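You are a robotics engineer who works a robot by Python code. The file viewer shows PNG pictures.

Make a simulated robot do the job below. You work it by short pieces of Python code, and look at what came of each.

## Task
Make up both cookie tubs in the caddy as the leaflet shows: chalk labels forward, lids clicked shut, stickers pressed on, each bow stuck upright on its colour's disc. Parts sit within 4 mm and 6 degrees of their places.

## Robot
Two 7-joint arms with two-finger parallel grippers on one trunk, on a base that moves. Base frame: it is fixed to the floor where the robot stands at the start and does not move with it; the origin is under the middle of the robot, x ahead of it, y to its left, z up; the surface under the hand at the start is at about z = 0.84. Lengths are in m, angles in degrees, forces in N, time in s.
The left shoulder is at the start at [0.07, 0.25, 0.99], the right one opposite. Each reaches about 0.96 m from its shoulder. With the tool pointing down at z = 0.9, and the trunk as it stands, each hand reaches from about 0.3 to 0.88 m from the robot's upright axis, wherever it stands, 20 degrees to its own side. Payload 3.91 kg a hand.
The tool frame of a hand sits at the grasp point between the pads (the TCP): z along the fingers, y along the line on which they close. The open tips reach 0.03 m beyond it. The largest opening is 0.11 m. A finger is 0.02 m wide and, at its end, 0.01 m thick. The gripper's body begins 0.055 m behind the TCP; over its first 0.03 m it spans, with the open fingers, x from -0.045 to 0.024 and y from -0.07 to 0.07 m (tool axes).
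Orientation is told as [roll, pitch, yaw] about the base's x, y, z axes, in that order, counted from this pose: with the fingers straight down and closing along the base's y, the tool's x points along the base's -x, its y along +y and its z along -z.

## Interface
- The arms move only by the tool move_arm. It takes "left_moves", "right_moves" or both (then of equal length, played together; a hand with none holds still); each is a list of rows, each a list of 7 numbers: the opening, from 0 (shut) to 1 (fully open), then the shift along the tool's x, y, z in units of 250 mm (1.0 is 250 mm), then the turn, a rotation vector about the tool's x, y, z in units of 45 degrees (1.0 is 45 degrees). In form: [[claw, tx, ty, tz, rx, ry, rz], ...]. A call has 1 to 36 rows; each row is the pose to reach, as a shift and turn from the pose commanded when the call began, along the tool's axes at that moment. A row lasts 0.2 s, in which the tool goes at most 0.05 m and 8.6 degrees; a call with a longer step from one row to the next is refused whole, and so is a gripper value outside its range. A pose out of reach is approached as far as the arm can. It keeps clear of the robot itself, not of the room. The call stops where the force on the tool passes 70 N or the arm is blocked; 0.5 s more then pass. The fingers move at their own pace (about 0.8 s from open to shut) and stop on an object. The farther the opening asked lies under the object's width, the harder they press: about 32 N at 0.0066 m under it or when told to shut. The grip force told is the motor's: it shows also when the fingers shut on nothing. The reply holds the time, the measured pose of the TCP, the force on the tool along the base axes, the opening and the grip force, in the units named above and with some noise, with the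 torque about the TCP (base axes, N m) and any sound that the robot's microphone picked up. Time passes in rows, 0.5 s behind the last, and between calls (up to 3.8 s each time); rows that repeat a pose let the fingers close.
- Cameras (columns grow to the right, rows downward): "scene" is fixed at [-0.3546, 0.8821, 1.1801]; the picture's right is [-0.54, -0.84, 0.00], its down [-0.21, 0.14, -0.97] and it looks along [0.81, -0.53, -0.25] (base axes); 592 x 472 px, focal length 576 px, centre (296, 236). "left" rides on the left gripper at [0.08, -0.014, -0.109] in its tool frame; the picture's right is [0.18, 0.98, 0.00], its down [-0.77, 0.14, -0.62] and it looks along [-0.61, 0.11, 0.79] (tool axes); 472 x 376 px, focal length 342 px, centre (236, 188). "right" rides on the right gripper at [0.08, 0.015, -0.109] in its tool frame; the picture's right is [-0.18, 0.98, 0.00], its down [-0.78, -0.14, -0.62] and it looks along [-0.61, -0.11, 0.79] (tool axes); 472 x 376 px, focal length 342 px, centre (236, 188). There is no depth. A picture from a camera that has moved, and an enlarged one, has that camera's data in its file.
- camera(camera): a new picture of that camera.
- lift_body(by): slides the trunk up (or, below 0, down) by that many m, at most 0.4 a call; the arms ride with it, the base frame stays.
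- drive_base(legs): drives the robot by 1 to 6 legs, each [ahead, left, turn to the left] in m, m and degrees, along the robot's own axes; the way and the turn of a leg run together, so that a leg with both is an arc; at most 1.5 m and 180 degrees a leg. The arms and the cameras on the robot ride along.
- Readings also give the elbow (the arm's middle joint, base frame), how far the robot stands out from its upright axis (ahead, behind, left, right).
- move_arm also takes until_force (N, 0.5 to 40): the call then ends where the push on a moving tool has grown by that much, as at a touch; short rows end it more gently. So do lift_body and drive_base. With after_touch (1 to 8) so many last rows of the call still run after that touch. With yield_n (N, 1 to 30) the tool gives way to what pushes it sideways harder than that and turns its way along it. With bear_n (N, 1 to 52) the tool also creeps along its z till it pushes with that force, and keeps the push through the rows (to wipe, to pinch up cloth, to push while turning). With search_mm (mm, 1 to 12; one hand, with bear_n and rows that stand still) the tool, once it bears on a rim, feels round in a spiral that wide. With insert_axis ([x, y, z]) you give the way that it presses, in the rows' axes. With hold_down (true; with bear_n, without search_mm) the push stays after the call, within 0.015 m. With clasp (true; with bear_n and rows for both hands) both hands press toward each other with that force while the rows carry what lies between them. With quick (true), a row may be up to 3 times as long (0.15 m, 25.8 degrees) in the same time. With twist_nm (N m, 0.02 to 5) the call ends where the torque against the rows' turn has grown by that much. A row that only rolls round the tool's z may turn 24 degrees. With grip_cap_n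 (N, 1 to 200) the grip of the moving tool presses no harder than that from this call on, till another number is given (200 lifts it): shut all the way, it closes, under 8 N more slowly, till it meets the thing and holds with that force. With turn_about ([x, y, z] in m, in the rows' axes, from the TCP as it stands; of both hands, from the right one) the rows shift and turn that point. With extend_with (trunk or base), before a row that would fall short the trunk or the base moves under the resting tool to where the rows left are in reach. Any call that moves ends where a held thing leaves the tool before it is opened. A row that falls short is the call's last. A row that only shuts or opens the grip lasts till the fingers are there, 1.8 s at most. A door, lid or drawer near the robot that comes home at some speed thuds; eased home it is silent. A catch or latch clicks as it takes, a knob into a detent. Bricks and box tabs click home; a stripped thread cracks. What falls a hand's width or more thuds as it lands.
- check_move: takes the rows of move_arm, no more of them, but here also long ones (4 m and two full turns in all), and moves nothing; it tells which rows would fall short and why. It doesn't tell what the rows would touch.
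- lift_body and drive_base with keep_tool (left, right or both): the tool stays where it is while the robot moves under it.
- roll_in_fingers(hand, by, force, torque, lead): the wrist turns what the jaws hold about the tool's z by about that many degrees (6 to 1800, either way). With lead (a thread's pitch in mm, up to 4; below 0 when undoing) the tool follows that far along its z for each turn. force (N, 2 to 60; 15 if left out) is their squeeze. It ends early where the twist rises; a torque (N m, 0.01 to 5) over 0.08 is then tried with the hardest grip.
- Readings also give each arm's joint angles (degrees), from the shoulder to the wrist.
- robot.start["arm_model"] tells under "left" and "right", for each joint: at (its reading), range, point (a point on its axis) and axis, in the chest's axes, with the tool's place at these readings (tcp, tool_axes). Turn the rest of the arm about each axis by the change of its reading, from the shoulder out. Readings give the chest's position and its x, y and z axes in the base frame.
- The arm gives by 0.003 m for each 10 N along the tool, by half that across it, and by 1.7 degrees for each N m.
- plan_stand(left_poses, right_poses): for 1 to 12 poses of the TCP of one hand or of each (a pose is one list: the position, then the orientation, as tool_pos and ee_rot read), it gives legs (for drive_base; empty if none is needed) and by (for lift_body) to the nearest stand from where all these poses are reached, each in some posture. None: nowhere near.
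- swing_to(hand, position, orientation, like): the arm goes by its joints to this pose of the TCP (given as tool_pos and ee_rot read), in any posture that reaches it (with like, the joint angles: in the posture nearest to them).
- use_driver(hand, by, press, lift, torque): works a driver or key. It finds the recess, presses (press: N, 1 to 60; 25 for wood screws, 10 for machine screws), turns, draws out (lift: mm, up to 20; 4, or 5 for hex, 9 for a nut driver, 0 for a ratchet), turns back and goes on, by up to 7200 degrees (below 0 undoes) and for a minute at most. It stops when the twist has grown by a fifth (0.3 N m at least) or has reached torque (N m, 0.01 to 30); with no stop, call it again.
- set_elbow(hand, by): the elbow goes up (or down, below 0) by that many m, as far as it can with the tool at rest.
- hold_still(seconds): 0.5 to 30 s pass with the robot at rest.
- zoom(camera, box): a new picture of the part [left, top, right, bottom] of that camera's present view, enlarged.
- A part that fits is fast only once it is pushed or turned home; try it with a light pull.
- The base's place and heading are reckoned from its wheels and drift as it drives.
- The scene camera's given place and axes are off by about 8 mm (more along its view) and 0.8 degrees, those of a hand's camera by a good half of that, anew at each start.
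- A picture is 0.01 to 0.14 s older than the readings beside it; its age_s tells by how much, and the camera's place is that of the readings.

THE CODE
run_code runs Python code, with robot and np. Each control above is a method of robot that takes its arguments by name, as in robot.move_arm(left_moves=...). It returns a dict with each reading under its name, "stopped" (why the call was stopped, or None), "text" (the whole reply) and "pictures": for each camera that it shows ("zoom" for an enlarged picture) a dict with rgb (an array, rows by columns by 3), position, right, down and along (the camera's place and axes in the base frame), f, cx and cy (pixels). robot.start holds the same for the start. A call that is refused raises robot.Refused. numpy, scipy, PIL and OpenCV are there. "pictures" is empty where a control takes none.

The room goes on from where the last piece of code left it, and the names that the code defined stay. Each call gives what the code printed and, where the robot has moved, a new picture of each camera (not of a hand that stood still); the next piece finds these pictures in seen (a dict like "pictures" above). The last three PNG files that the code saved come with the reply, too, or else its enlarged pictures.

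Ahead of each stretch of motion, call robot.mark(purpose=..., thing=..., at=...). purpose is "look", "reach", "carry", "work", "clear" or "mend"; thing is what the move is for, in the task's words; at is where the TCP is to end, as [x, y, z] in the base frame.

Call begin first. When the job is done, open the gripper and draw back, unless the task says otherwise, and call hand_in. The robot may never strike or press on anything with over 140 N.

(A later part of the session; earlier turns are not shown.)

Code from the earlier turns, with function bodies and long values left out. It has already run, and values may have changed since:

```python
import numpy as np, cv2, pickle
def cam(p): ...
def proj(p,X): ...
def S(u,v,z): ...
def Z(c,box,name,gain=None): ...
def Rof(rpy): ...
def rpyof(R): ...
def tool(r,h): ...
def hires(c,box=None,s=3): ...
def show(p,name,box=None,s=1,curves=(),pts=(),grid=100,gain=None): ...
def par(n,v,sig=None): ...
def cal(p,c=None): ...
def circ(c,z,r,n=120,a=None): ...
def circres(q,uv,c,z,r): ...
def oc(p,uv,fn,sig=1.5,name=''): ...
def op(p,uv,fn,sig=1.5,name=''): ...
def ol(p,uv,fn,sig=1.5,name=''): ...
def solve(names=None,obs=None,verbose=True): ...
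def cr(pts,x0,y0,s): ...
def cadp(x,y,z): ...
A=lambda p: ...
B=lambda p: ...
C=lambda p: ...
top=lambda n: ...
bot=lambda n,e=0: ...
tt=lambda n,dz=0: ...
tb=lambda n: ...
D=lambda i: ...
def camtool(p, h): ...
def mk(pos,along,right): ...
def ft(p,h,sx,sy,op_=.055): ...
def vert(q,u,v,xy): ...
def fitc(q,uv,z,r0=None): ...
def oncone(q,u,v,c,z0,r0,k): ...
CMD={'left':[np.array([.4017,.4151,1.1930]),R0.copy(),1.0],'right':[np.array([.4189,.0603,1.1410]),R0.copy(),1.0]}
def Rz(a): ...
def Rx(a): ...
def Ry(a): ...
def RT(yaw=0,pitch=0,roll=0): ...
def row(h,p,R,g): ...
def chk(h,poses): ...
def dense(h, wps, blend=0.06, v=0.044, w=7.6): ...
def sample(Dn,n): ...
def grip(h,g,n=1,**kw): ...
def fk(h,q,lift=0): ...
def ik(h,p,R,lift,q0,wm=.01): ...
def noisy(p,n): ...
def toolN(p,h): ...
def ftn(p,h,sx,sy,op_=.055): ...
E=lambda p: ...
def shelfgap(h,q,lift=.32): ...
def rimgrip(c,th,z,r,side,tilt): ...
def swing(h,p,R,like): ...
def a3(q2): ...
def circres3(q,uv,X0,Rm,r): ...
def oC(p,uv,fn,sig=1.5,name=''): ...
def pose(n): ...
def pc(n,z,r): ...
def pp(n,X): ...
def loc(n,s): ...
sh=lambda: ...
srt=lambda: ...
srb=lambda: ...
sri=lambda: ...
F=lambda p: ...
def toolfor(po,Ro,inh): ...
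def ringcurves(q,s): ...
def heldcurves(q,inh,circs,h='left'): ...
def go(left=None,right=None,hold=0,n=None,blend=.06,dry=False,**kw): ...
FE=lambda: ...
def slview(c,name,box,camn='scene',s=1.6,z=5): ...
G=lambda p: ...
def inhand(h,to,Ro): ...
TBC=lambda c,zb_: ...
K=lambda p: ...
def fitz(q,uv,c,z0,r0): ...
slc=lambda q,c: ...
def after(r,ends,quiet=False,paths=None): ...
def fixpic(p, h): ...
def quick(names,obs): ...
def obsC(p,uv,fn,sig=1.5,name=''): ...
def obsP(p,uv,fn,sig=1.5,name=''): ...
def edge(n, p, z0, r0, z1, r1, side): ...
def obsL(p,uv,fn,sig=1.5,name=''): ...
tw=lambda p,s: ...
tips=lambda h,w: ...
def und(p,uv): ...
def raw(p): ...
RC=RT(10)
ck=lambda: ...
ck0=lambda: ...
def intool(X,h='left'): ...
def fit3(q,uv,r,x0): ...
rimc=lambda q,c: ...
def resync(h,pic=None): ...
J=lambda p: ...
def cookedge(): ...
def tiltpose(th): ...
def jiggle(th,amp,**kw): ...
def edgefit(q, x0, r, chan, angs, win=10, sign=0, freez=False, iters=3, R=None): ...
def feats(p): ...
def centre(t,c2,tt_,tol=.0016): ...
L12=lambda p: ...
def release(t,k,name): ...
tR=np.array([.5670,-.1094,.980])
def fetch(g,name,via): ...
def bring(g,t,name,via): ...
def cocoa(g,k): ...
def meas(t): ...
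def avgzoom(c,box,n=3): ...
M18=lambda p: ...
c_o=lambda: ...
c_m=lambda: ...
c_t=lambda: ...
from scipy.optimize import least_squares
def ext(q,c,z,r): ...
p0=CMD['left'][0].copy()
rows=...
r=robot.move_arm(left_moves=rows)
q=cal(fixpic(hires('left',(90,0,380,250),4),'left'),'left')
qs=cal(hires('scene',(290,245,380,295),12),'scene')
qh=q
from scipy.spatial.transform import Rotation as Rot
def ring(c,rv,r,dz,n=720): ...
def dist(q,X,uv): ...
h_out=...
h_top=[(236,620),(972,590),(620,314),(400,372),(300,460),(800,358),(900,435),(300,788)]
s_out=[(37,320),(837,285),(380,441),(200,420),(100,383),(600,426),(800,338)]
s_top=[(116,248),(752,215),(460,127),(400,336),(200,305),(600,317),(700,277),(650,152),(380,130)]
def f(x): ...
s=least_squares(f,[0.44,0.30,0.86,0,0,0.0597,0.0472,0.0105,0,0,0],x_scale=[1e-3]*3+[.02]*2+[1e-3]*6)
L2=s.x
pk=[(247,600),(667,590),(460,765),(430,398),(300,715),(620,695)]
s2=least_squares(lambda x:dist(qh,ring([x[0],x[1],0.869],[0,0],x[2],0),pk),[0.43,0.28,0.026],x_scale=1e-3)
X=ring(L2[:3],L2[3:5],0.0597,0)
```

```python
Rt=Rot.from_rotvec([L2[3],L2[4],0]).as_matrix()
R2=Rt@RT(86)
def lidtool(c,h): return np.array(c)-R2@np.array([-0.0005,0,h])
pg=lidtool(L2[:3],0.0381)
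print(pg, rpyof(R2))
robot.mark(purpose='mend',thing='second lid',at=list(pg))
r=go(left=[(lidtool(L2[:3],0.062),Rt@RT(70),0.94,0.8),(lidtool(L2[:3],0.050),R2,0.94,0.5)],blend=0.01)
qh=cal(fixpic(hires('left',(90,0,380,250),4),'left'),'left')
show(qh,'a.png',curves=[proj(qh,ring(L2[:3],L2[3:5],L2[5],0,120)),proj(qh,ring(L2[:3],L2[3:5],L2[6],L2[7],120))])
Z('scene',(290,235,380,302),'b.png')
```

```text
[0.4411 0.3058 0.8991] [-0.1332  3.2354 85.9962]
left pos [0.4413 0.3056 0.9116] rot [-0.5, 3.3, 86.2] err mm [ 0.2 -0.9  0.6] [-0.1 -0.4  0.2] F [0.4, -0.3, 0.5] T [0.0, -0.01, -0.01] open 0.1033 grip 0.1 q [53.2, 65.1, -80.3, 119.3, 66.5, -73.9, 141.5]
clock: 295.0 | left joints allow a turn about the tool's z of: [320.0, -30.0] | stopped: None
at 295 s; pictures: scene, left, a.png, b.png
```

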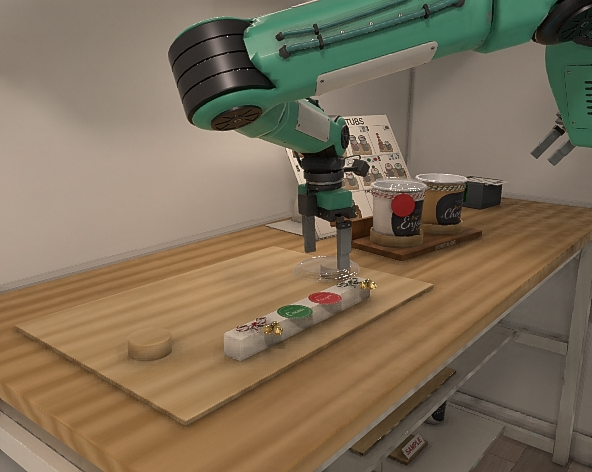

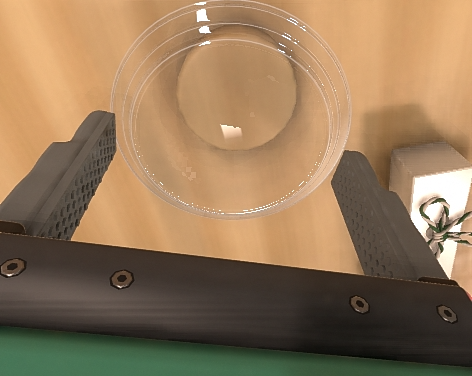

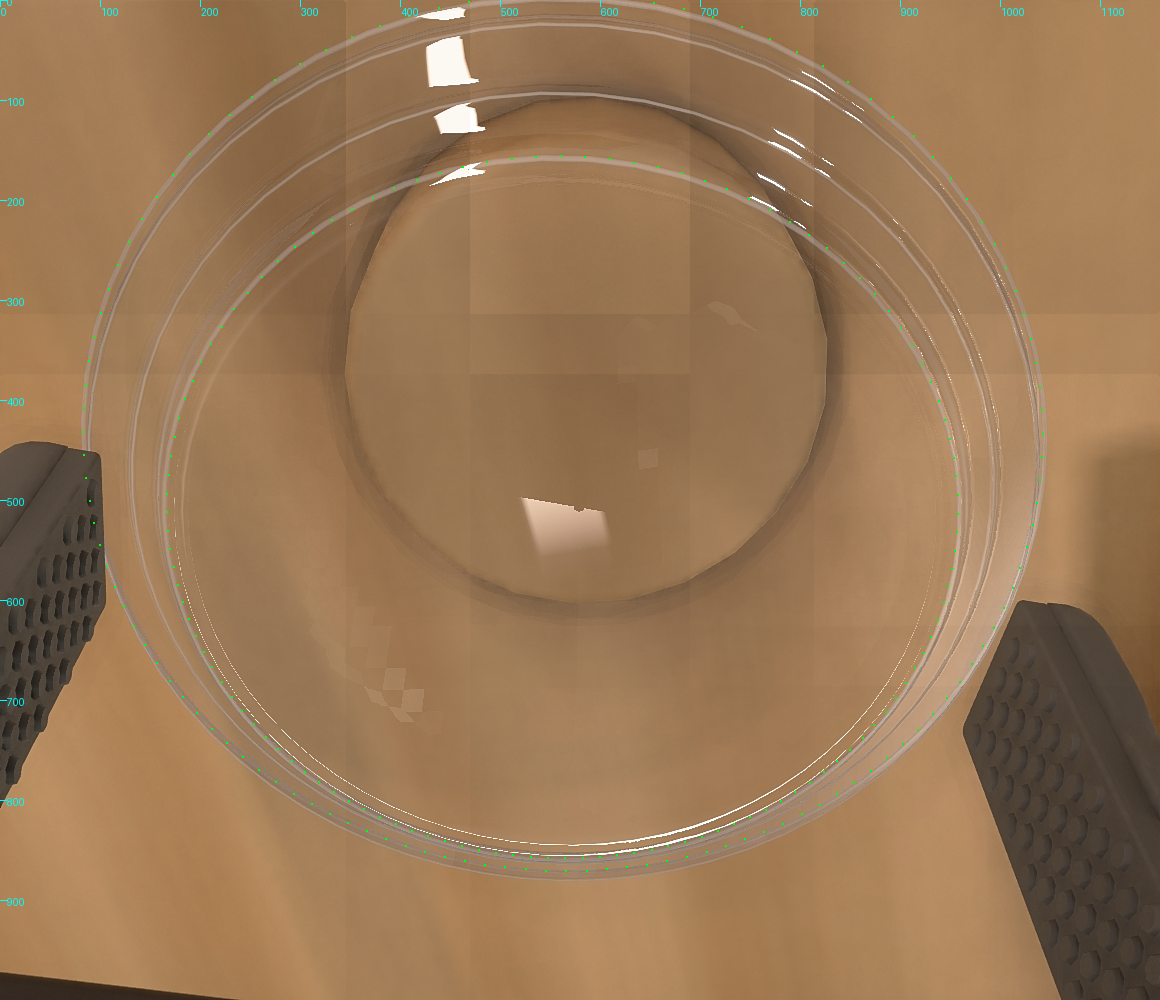

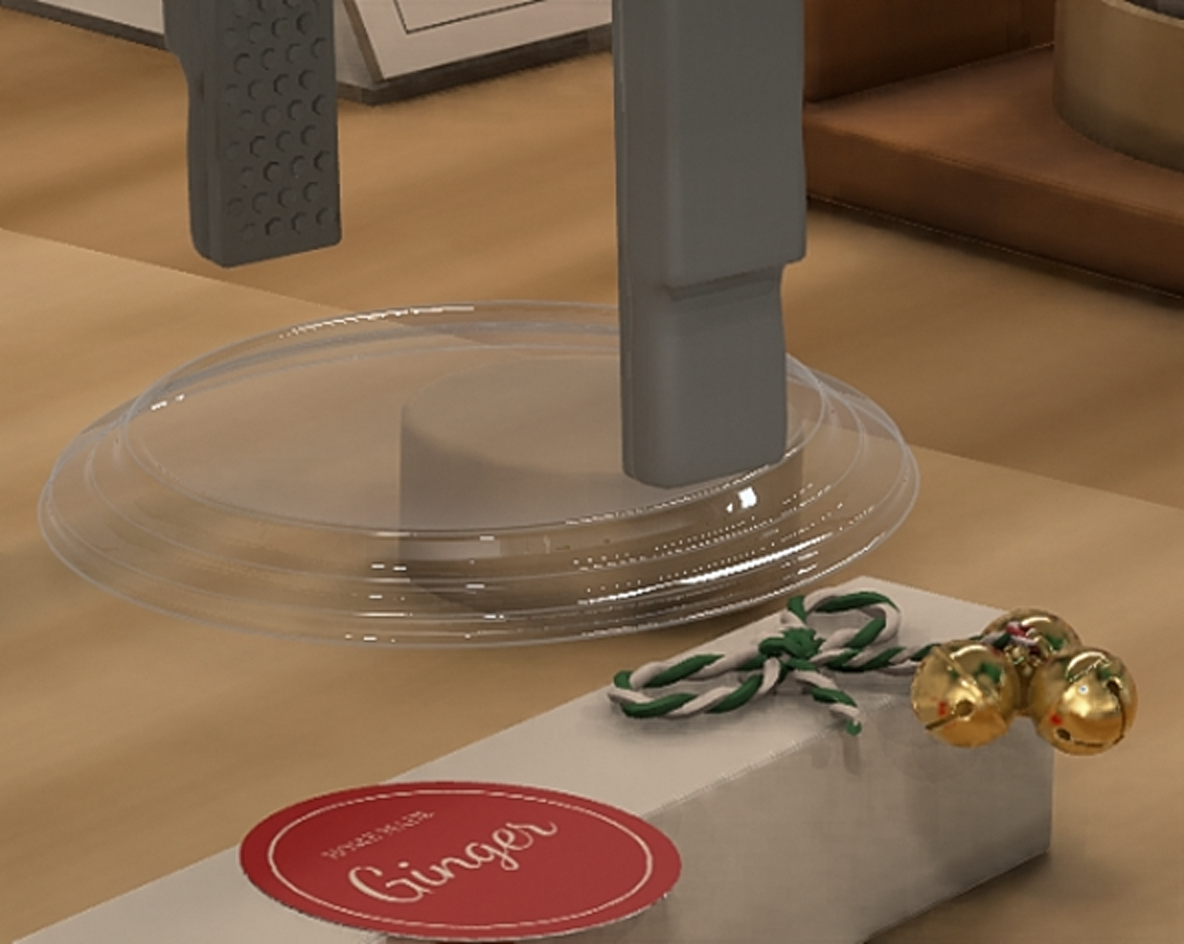

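```python
r=go(left=[(lidtool(L2[:3],0.0380),R2,0.94,0.09)])
qh=cal(fixpic(hires('left',(90,0,380,250),4),'left'),'left')
show(qh,'a.png',curves=[proj(qh,ring(L2[:3],L2[3:5],L2[5],0,120)),proj(qh,ring(L2[:3],L2[3:5],L2[6],L2[7],120))])
Z('scene',(290,235,380,302),'b.png')
```

```text
left pos [0.4406 0.3063 0.8997] rot [-0.4, 3.4, 86.1] err mm [-0.5  0.5  0.7] [-0.2 -0.3  0.1] F [-1.0, 1.4, 1.8] T [0.01, 0.08, 0.0] open 0.1034 grip 0.8 q [53.6, 64.5, -82.5, 118.1, 65.7, -72.2, 141.6]
clock: 296.3 | left joints allow a turn about the tool's z of: [320.0, -30.0] | stopped: None
at 296 s; pictures: scene, left, a.png, b.png
```

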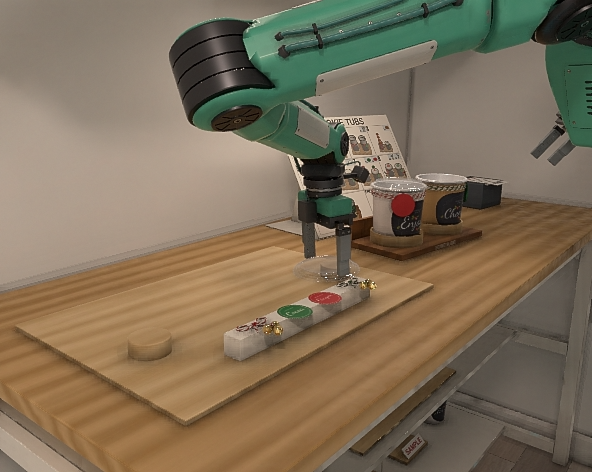

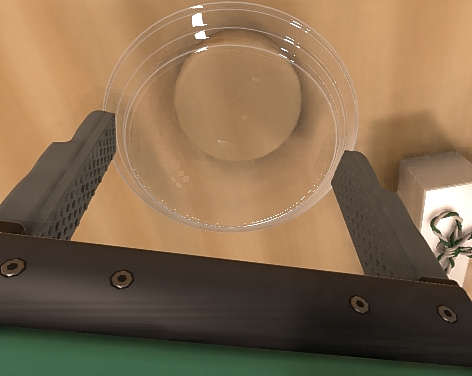

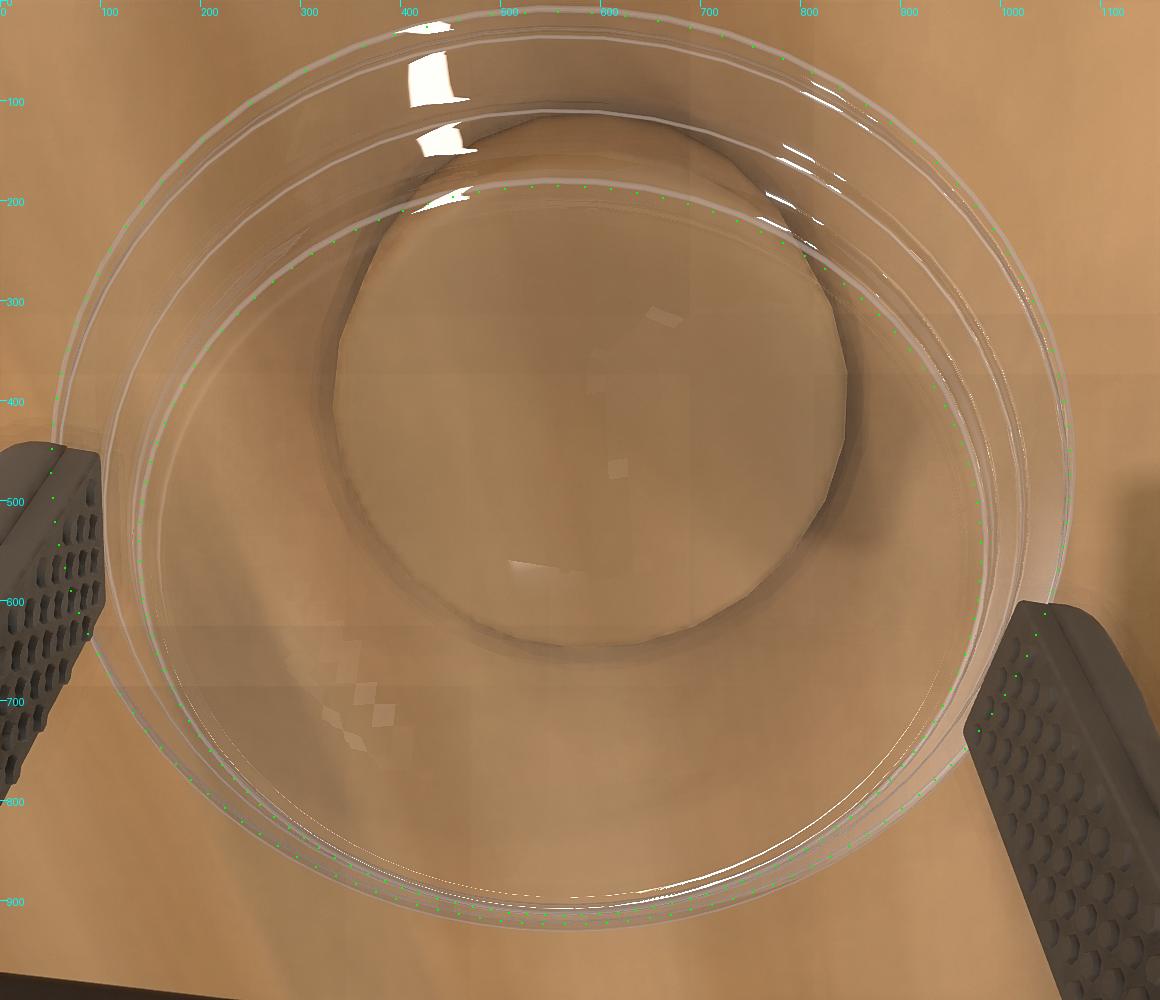

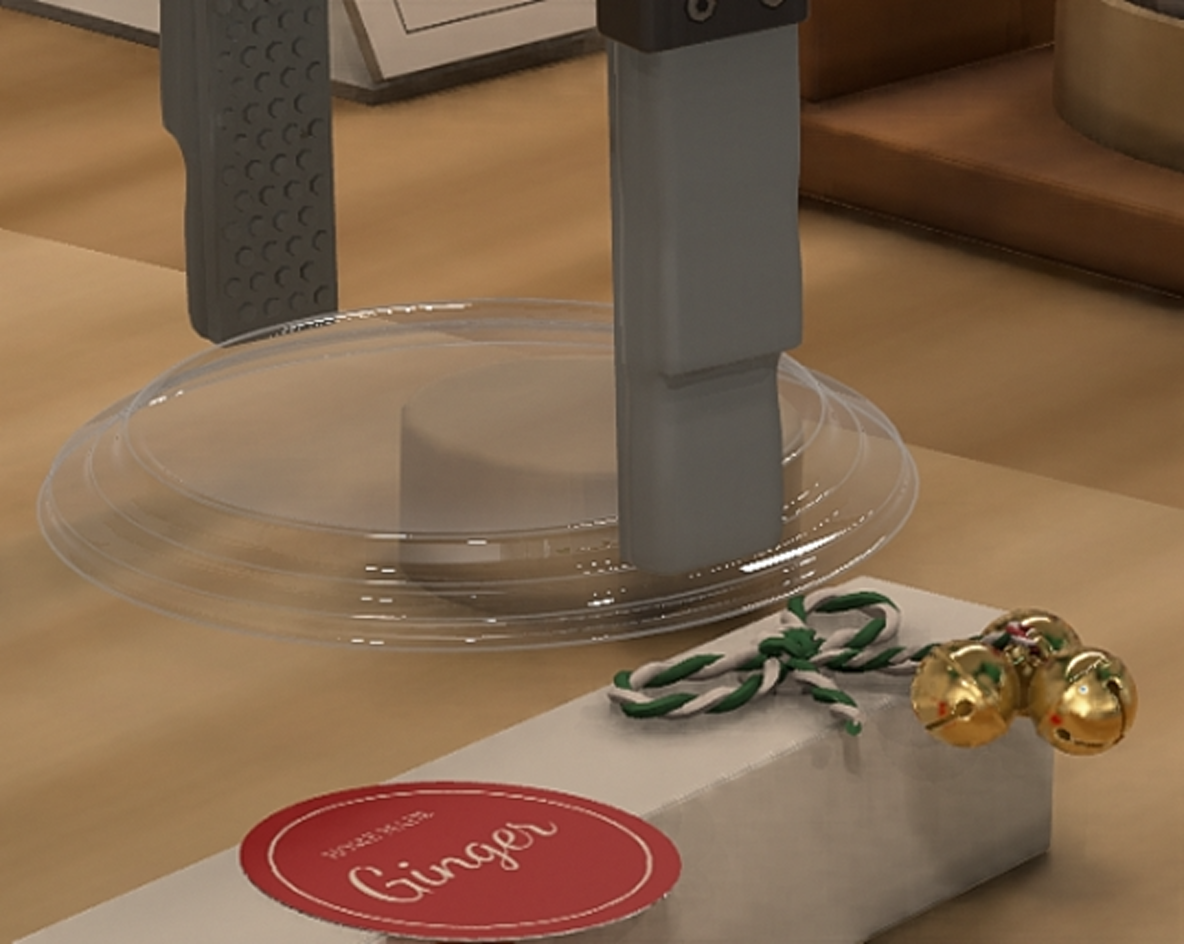

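```python
p=lidtool(L2[:3],0.0393)
rw=row('left',p,R2,0.94); rw2=row('left',p,R2,0.0)
r=robot.move_arm(left_moves=[rw,rw,rw2,rw2,rw2,rw2,rw2],grip_cap_n=9)
after(r,{'left':(p,R2,0.0)})
ok=0.095<r['left_opening']<0.099
if not ok:
    r=go(left=[(p+[0,0,0.008],R2,0.94,0.2)])
else:
    qh=cal(fixpic(hires('left',(90,0,380,250),4),'left'),'left')
    show(qh,'a.png')
    Z('scene',(290,235,380,302),'b.png')
```

```text
left pos [0.4415 0.3064 0.9   ] rot [-0.2, 3.5, 86.1] err mm [ 0.4  0.5 -0.3] [-0.3 -0.   0.1] F [0.1, -1.2, 1.8] T [-0.02, 0.01, 0.02] open 0.0971 grip 6.8 q [53.7, 64.5, -82.4, 118.1, 65.9, -72.3, 141.5]
clock: 298.3 | left joints allow a turn about the tool's z of: [320.0, -30.0] | stopped: None
at 298 s; pictures: scene, left, a.png, b.png
```

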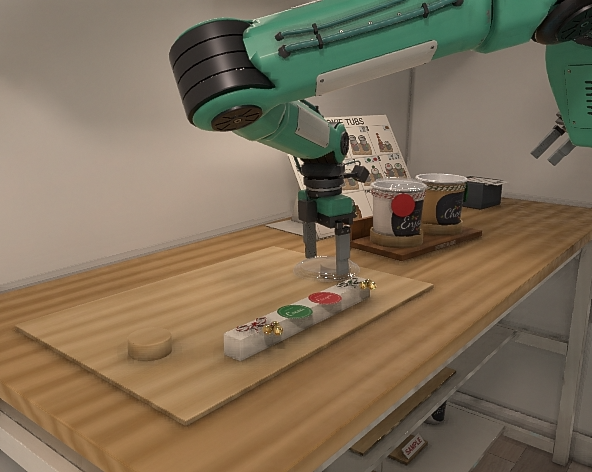

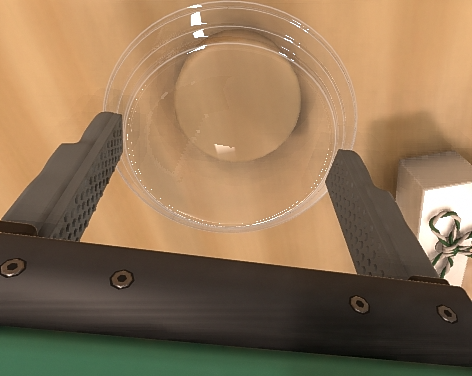

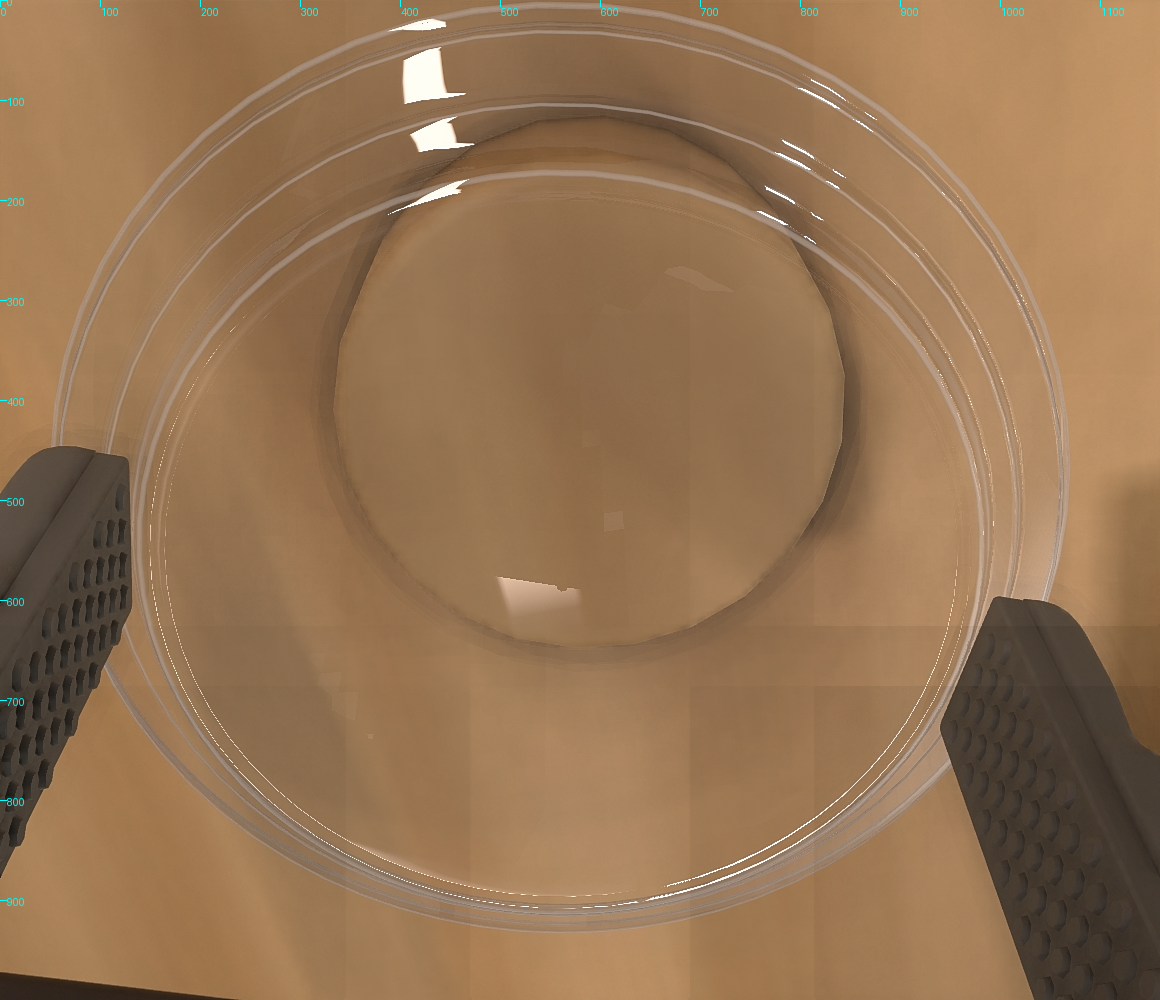

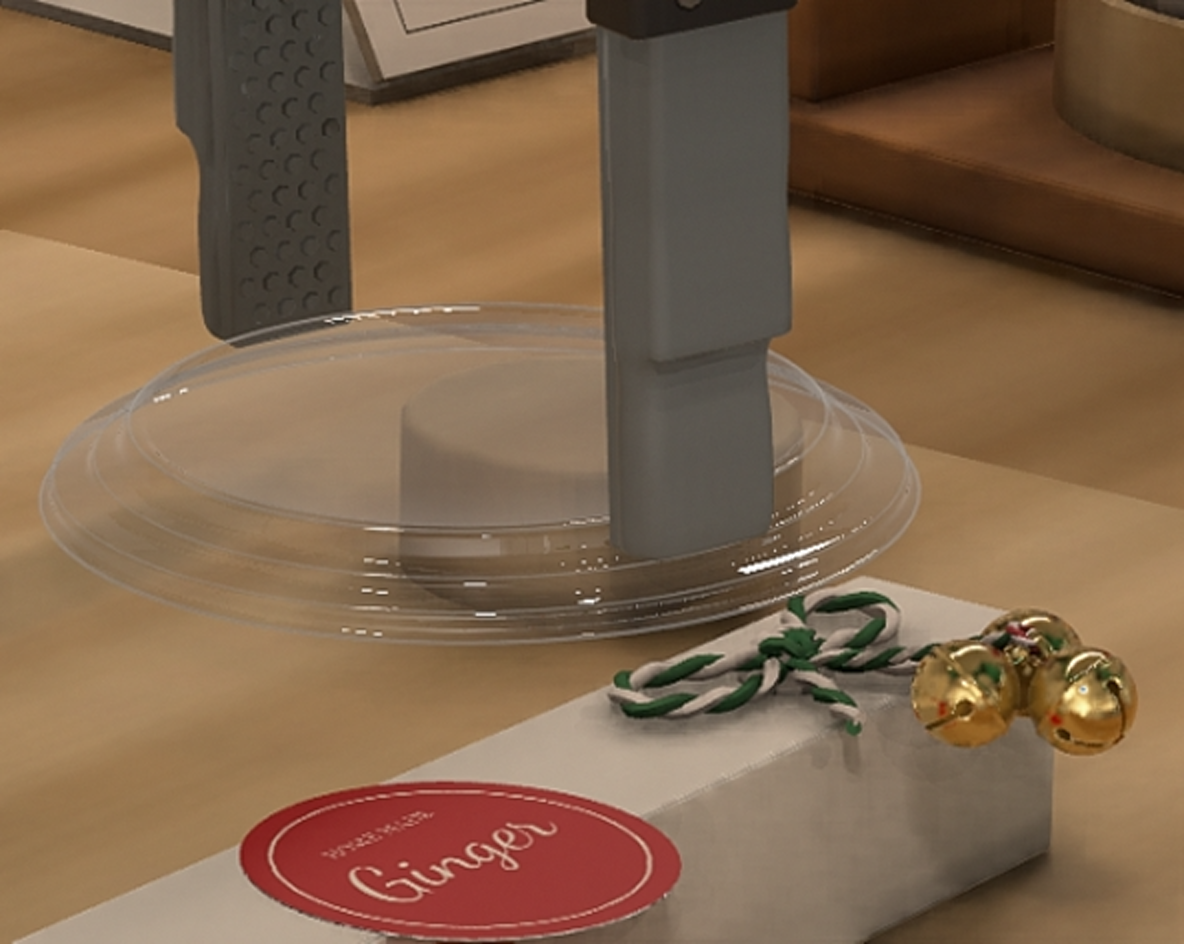

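```python
robot.mark(purpose='carry',thing='second lid',at=[tR[0],tR[1],1.016])
p=CMD['left'][0].copy()
r=go(left=[(p+[0,0,0.004],R2,0.0,0.03),(p+[0,0,0.022],R2,0.0,0.15)],blend=0.001)
if r['stopped']:
    grip('left',0.94,1)
qh=cal(fixpic(hires('left',(90,0,380,250),4),'left'),'left')
show(qh,'a.png')
Z('scene',(290,235,380,302),'b.png')
```

```text
left pos [0.4411 0.3057 0.9026] rot [-0.1, 3.4, 86.3] err mm [0. 0. 0.] [0. 0. 0.] F [0.2, 1.0, 1.7] T [0.02, 0.0, -0.01] open 0.084 grip 0.1 q [53.8, 64.5, -82.1, 118.3, 66.2, -72.9, 141.6]
clock: 299.7 | left joints allow a turn about the tool's z of: [320.0, -30.0] | stopped in row 5 (left hand): the held thing left the tool; the commanded pose is now the measured one | stopped: stopped in row 5 (left hand): the held thing left the tool; the commanded pose is now the measured one
cmd now left [0.4411 0.3057 0.9026] off line 0.0003
left pos [0.4423 0.3054 0.9038] rot [0.0, 3.4, 86.3] err mm [ 1.2 -0.3  1.2] [ 0.   0.1 -0. ] F [0.3, 0.1, -0.3] T [0.02, 0.01, 0.01] open 0.1032 grip 0.1 q [53.9, 64.4, -82.0, 118.2, 66.4, -73.1, 141.6]
clock: 300.4 | left joints allow a turn about the tool's z of: [320.0, -30.0] | stopped: None
at 300 s; pictures: scene, left, a.png, b.png
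```

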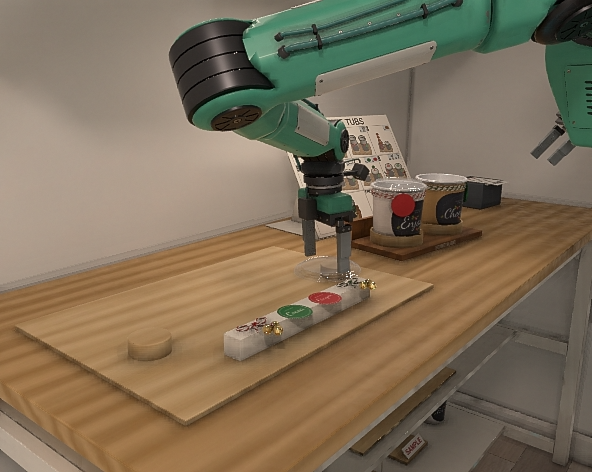

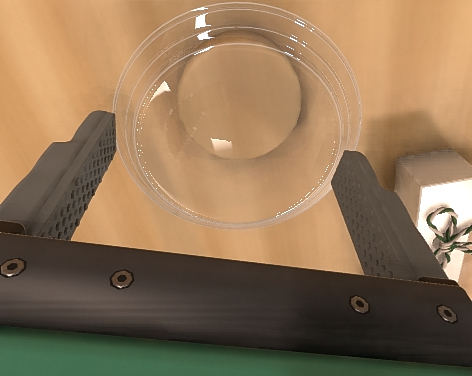

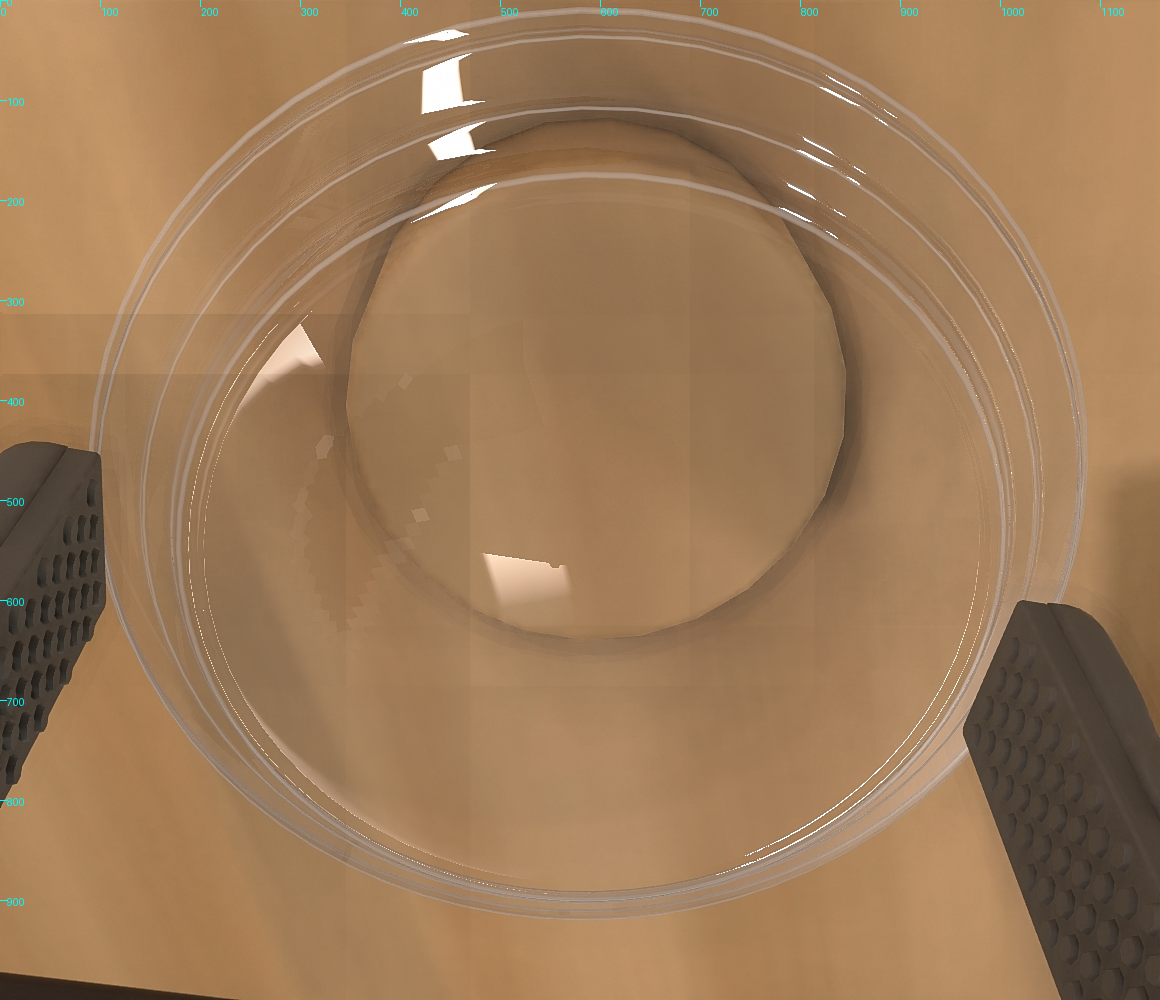

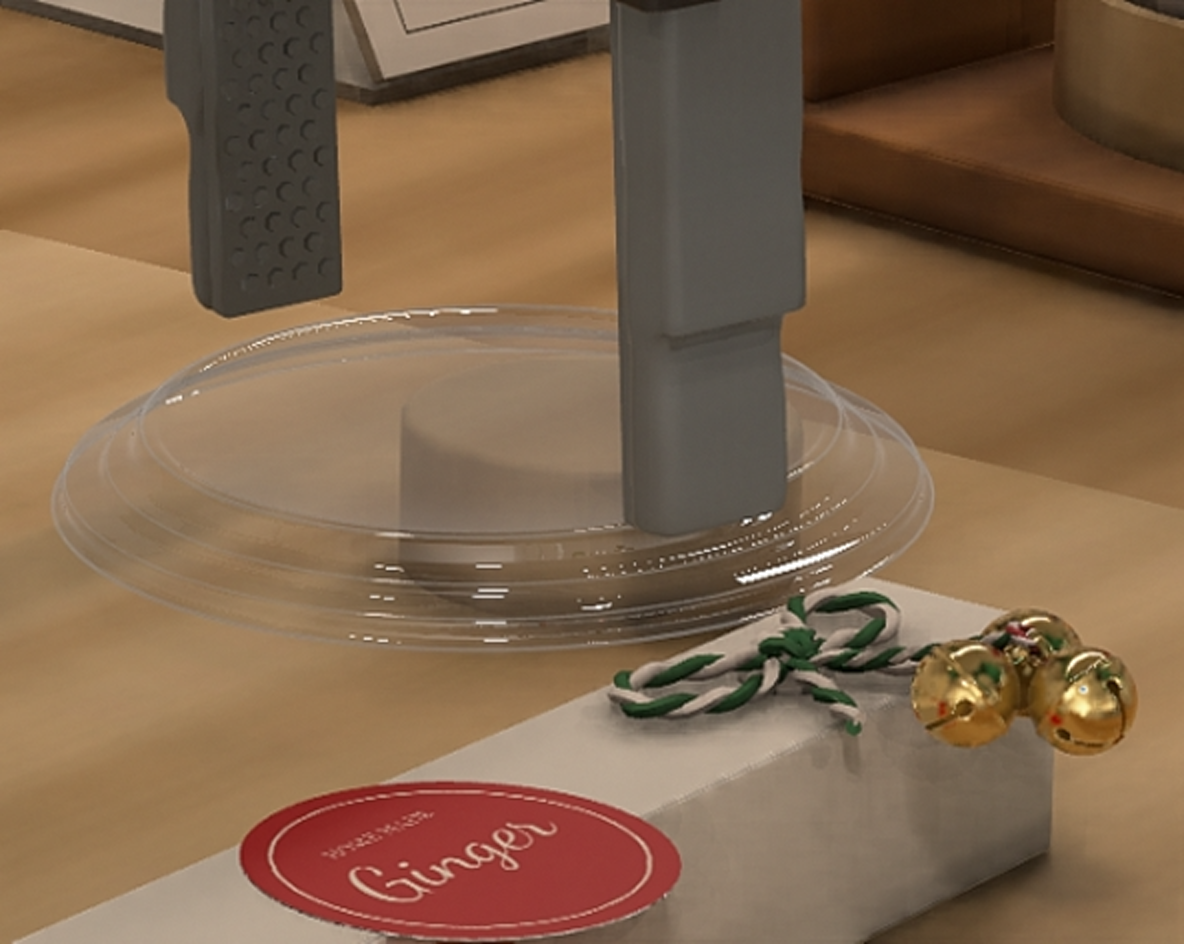

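```python
from scipy.ndimage import map_coordinates, gaussian_filter
def ridge(q,X,win=9,step=12):
    # snap projected ring points to the nearest bright thin line
    g=q['rgb'].astype(float); g=gaussian_filter(g[...,2]-0.45*g[...,0],1.2)
    U=np.array(proj(q,X));T=np.roll(U,-1,0)-np.roll(U,1,0);T/=np.linalg.norm(T,axis=1)[:,None];N=np.c_[T[:,1],-T[:,0]]
    out=[]
    s=np.arange(-win,win+.1,.5)
    for i in range(0,len(U),step):
        u=U[i]
        if not(win<u[0]<g.shape[1]-win and win<u[1]<g.shape[0]-win): continue
        pr=lambda o:np.mean([map_coordinates(g,[(u[1]+N[i,1]*(s+o)+k*T[i,1]),(u[0]+N[i,0]*(s+o)+k*T[i,0])],order=1,mode='nearest') for k in(-3,0,3)],0)
        v=pr(0)-np.maximum(pr(5),pr(-5));j=v.argmax()
        if v[j]>3 and 0<j<len(s)-1: out.append(u+N[i]*s[j])
    return np.array(out)
def lidfit(q,x0,extra=(),wins=(14,8,5)):
    x=np.array(x0[:5],float)
    for w in wins:
        A=ridge(q,ring(x[:3],x[3:5],0.0597,0.0003),w);B=ridge(q,ring(x[:3],x[3:5],0.0471,0.0111),w)
        f=lambda x:np.r_[dist(q,ring(x[:3],x[3:5],0.0597,0.0003),A),dist(q,ring(x[:3],x[3:5],0.0471,0.0111),B)]
        s=least_squares(f,x,x_scale=[1e-3]*3+[.02]*2,loss='cauchy',f_scale=1.0);x=s.x
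    print('lid',x[:3],np.degrees(x[3:5]),len(A),len(B),'med',np.median(abs(s.fun)))
    return x,A,B
h_out=[(92,440),(1085,460),(590,11),(590,918),(300,95),(900,112),(200,755),(950,775)]
h_top=[(178,540),(1004,540),(590,175),(400,224),(800,228),(300,295)]
f=lambda x:np.r_[dist(qh,ring(x[:3],x[3:5],0.0597,0.0003),h_out),dist(qh,ring(x[:3],x[3:5],0.0471,0.0111),h_top)]
s=least_squares(f,L2[:5],x_scale=[1e-3]*3+[.02]*2);print(s.x,np.round(s.fun,1))
L3,A,B=lidfit(qh,s.x,wins=(8,5))
show(qh,'a.png',curves=[proj(qh,ring(L3[:3],L3[3:5],0.0597,0,120)),proj(qh,ring(L3[:3],L3[3:5],0.0471,0.0111,120))],pts=np.r_[A,B])
```

```text
[ 0.4385  0.3038  0.8615 -0.0352 -0.0139] [ 1.4  1.3 -1.7  0.8 -3.6  2.4 -0.  -1.5 -1.4 -1.1 -3.5  1.3  1.8  4.6]
lid [0.4386 0.3035 0.8607] [-2.5927  0.0286] 55 58 med 0.9804360324182484
at 300 s; pictures: a.png
```

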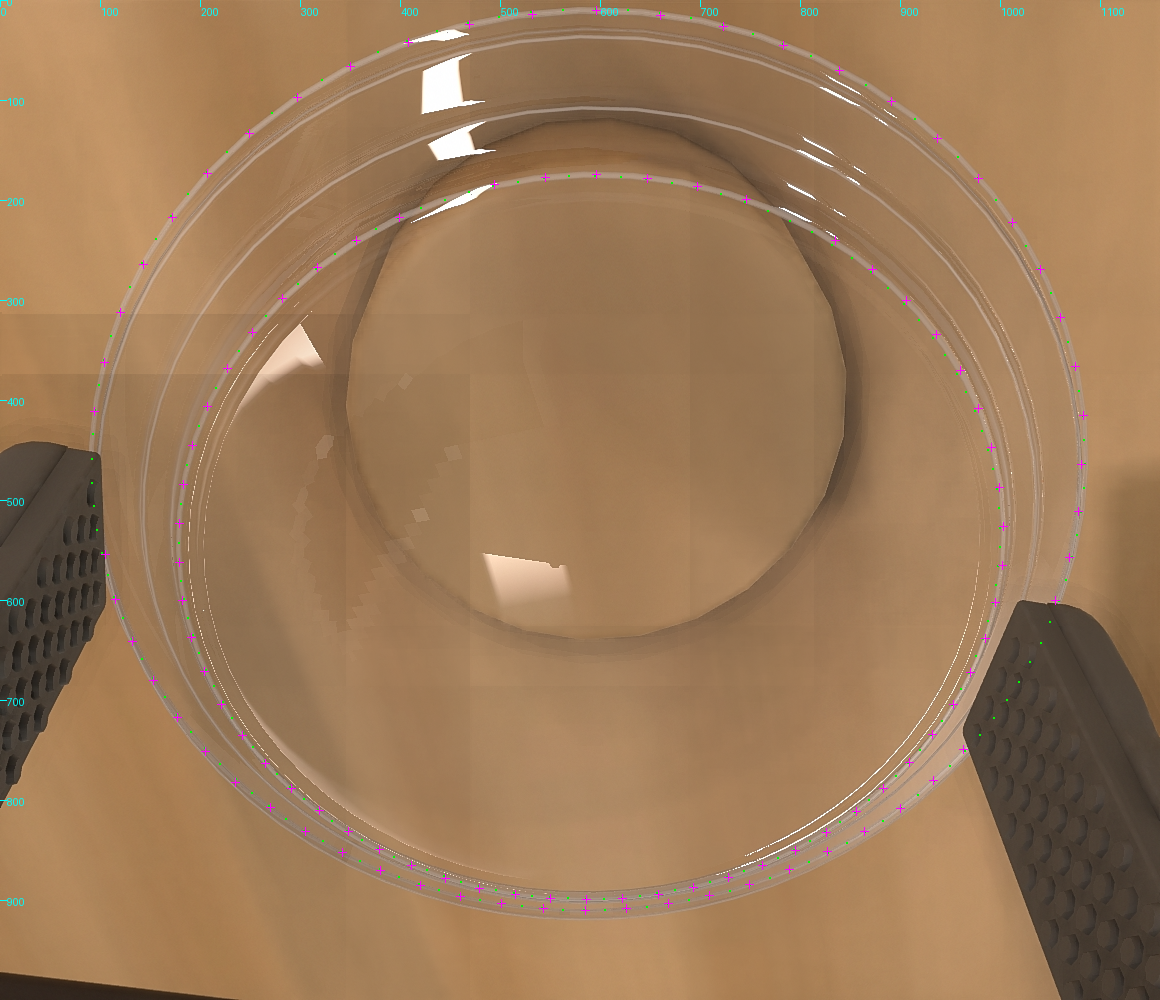

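```python
R3=Rot.from_rotvec([L3[3],L3[4],0]).as_matrix()@RT(86)
lt=lambda xo,h: L3[:3]-R3@np.array([xo,0,h])
robot.mark(purpose='mend',thing='second lid',at=list(lt(0.0338,0.0245)))
r=go(left=[(lt(0.006,0.047),R3,1.0,0.3),(lt(0.042,0.046),R3,1.0,0.4),(lt(0.042,0.0245),R3,1.0,0.25),(lt(0.0345,0.0245),R3,1.0,0.06)],blend=0.005)
qh=cal(fixpic(hires('left',(60,0,410,250),3),'left'),'left')
show(qh,'a.png',curves=[proj(qh,ring(L3[:3],L3[3:5],0.0597,0,120)),proj(qh,ring(L3[:3],L3[3:5],0.0471,0.0111,120))])
Z('scene',(280,235,380,305),'b.png')
```

```text
left pos [0.4405 0.3401 0.8836] rot [-0.4, 2.7, 85.7] err mm [-0.6  1.1 -0. ] [-0.1 -0.2 -0.3] F [0.5, 0.4, 0.6] T [-0.02, -0.04, 0.01] open 0.1099 grip 0.0 q [51.4, 67.1, -82.1, 115.6, 65.5, -69.7, 136.9]
clock: 302.4 | left joints allow a turn about the tool's z of: [310.0, -30.0] | stopped: None
at 302 s; pictures: scene, left, a.png, b.png
```

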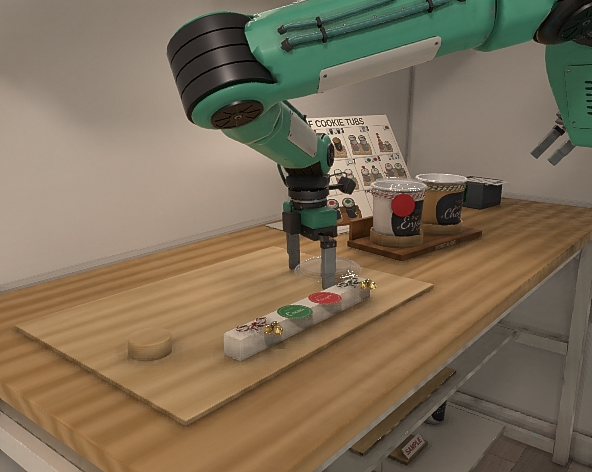

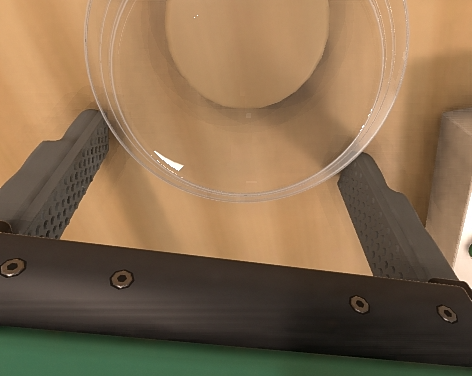

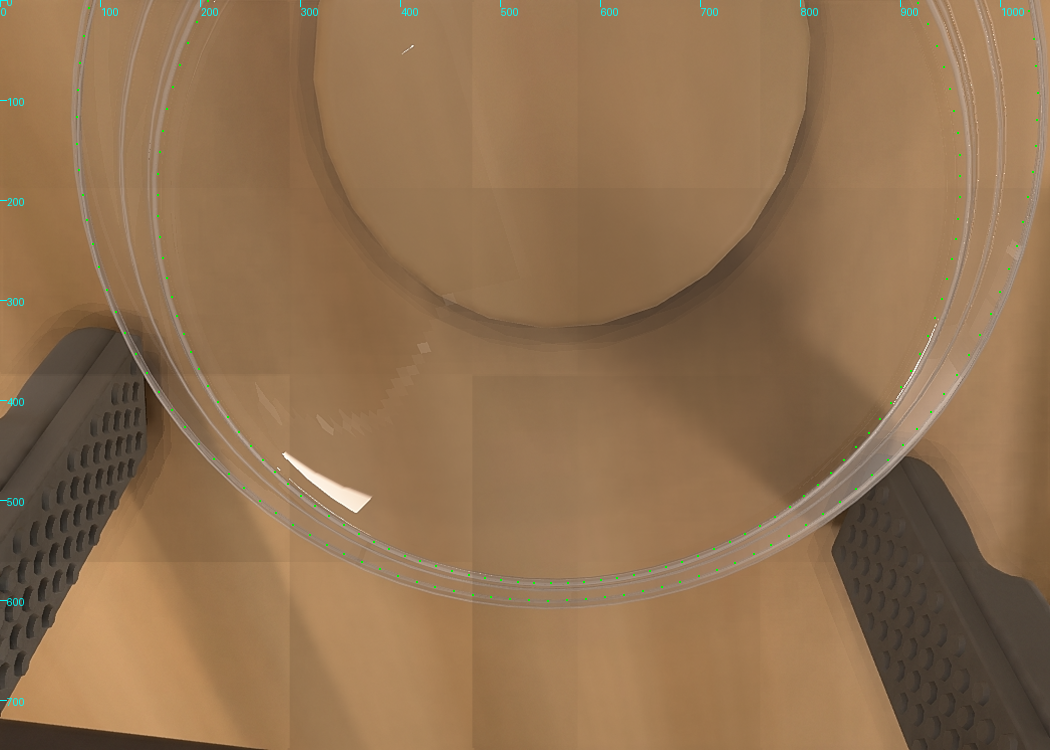

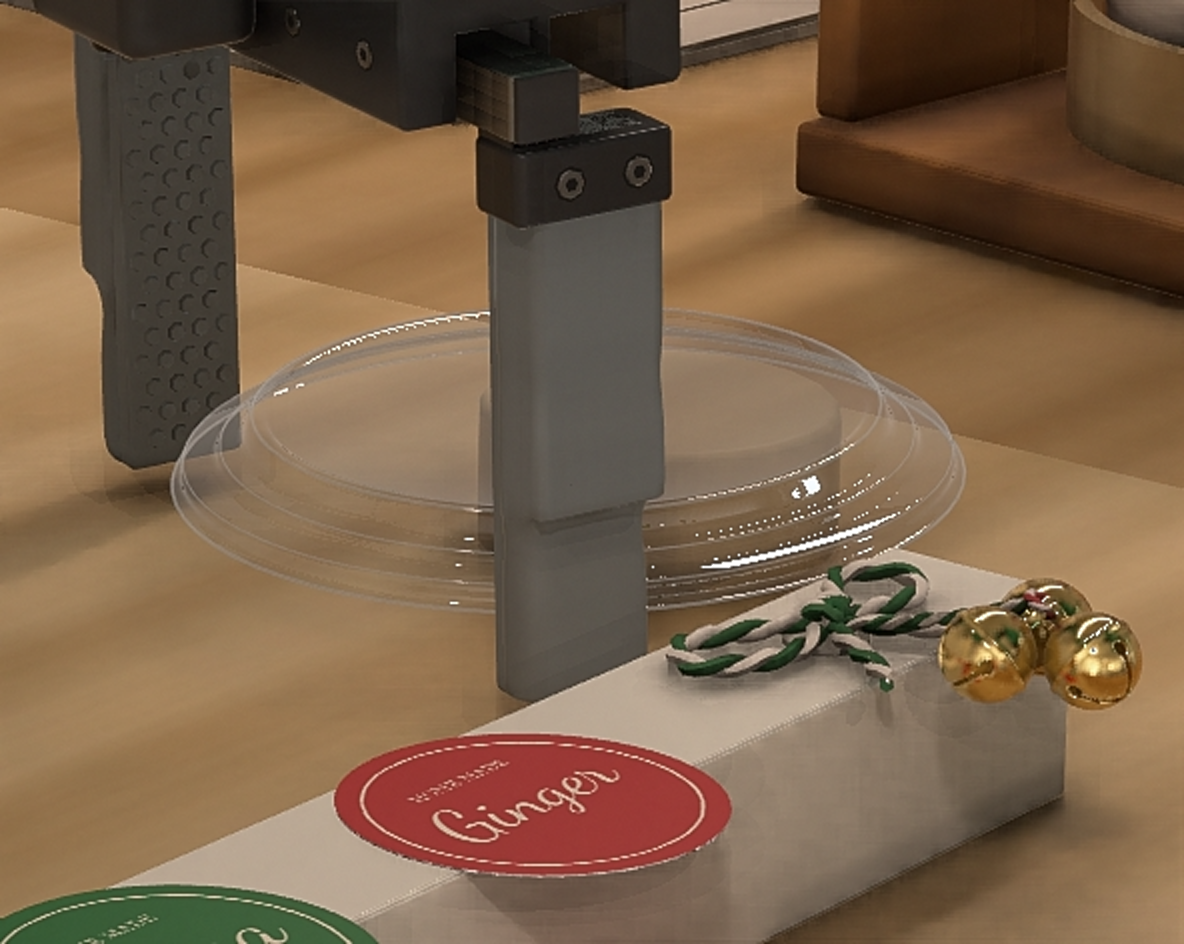

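```python
p=lt(0.0312,0.0245)
rw=row('left',p,R3,1.0); rw2=row('left',p,R3,0.0)
r=robot.move_arm(left_moves=[row('left',lt(0.033,0.0245),R3,1.0),rw,rw,rw2,rw2,rw2,rw2],grip_cap_n=7.5)
after(r,{'left':(p,R3,0.0)})
if r['left_grasp_force']<3: grip('left',1.0,1)
qh=cal(fixpic(hires('left',(60,0,410,250),3),'left'),'left')
show(qh,'a.png',curves=[proj(qh,ring(L3[:3],L3[3:5],0.0597,0,120)),proj(qh,ring(L3[:3],L3[3:5],0.0471,0.0111,120))])
Z('scene',(280,235,380,305),'b.png')
```

```text
left pos [0.4408 0.3348 0.8835] rot [-0.2, 2.7, 85.7] err mm [-0.  -0.9 -0.3] [-0.1 -0.  -0.3] F [-0.1, 0.6, -0.5] T [0.01, 0.01, 0.0] open 0.02 grip 0.1 q [51.2, 66.7, -81.6, 115.7, 65.5, -70.3, 137.2]
clock: 309.2 | left joints allow a turn about the tool's z of: [310.0, -30.0] | stopped: None
left pos [0.4401 0.3355 0.8825] rot [-0.3, 2.8, 85.7] err mm [-0.7  0.  -1.2] [-0.2 -0.1 -0.3] F [-0.6, -0.2, 0.5] T [0.03, 0.0, 0.03] open 0.11 grip 0.0 q [51.1, 66.7, -81.6, 115.7, 65.5, -70.0, 137.2]
clock: 310.2 | left joints allow a turn about the tool's z of: [310.0, -30.0] | stopped: None
at 310 s; pictures: scene, left, a.png, b.png
```

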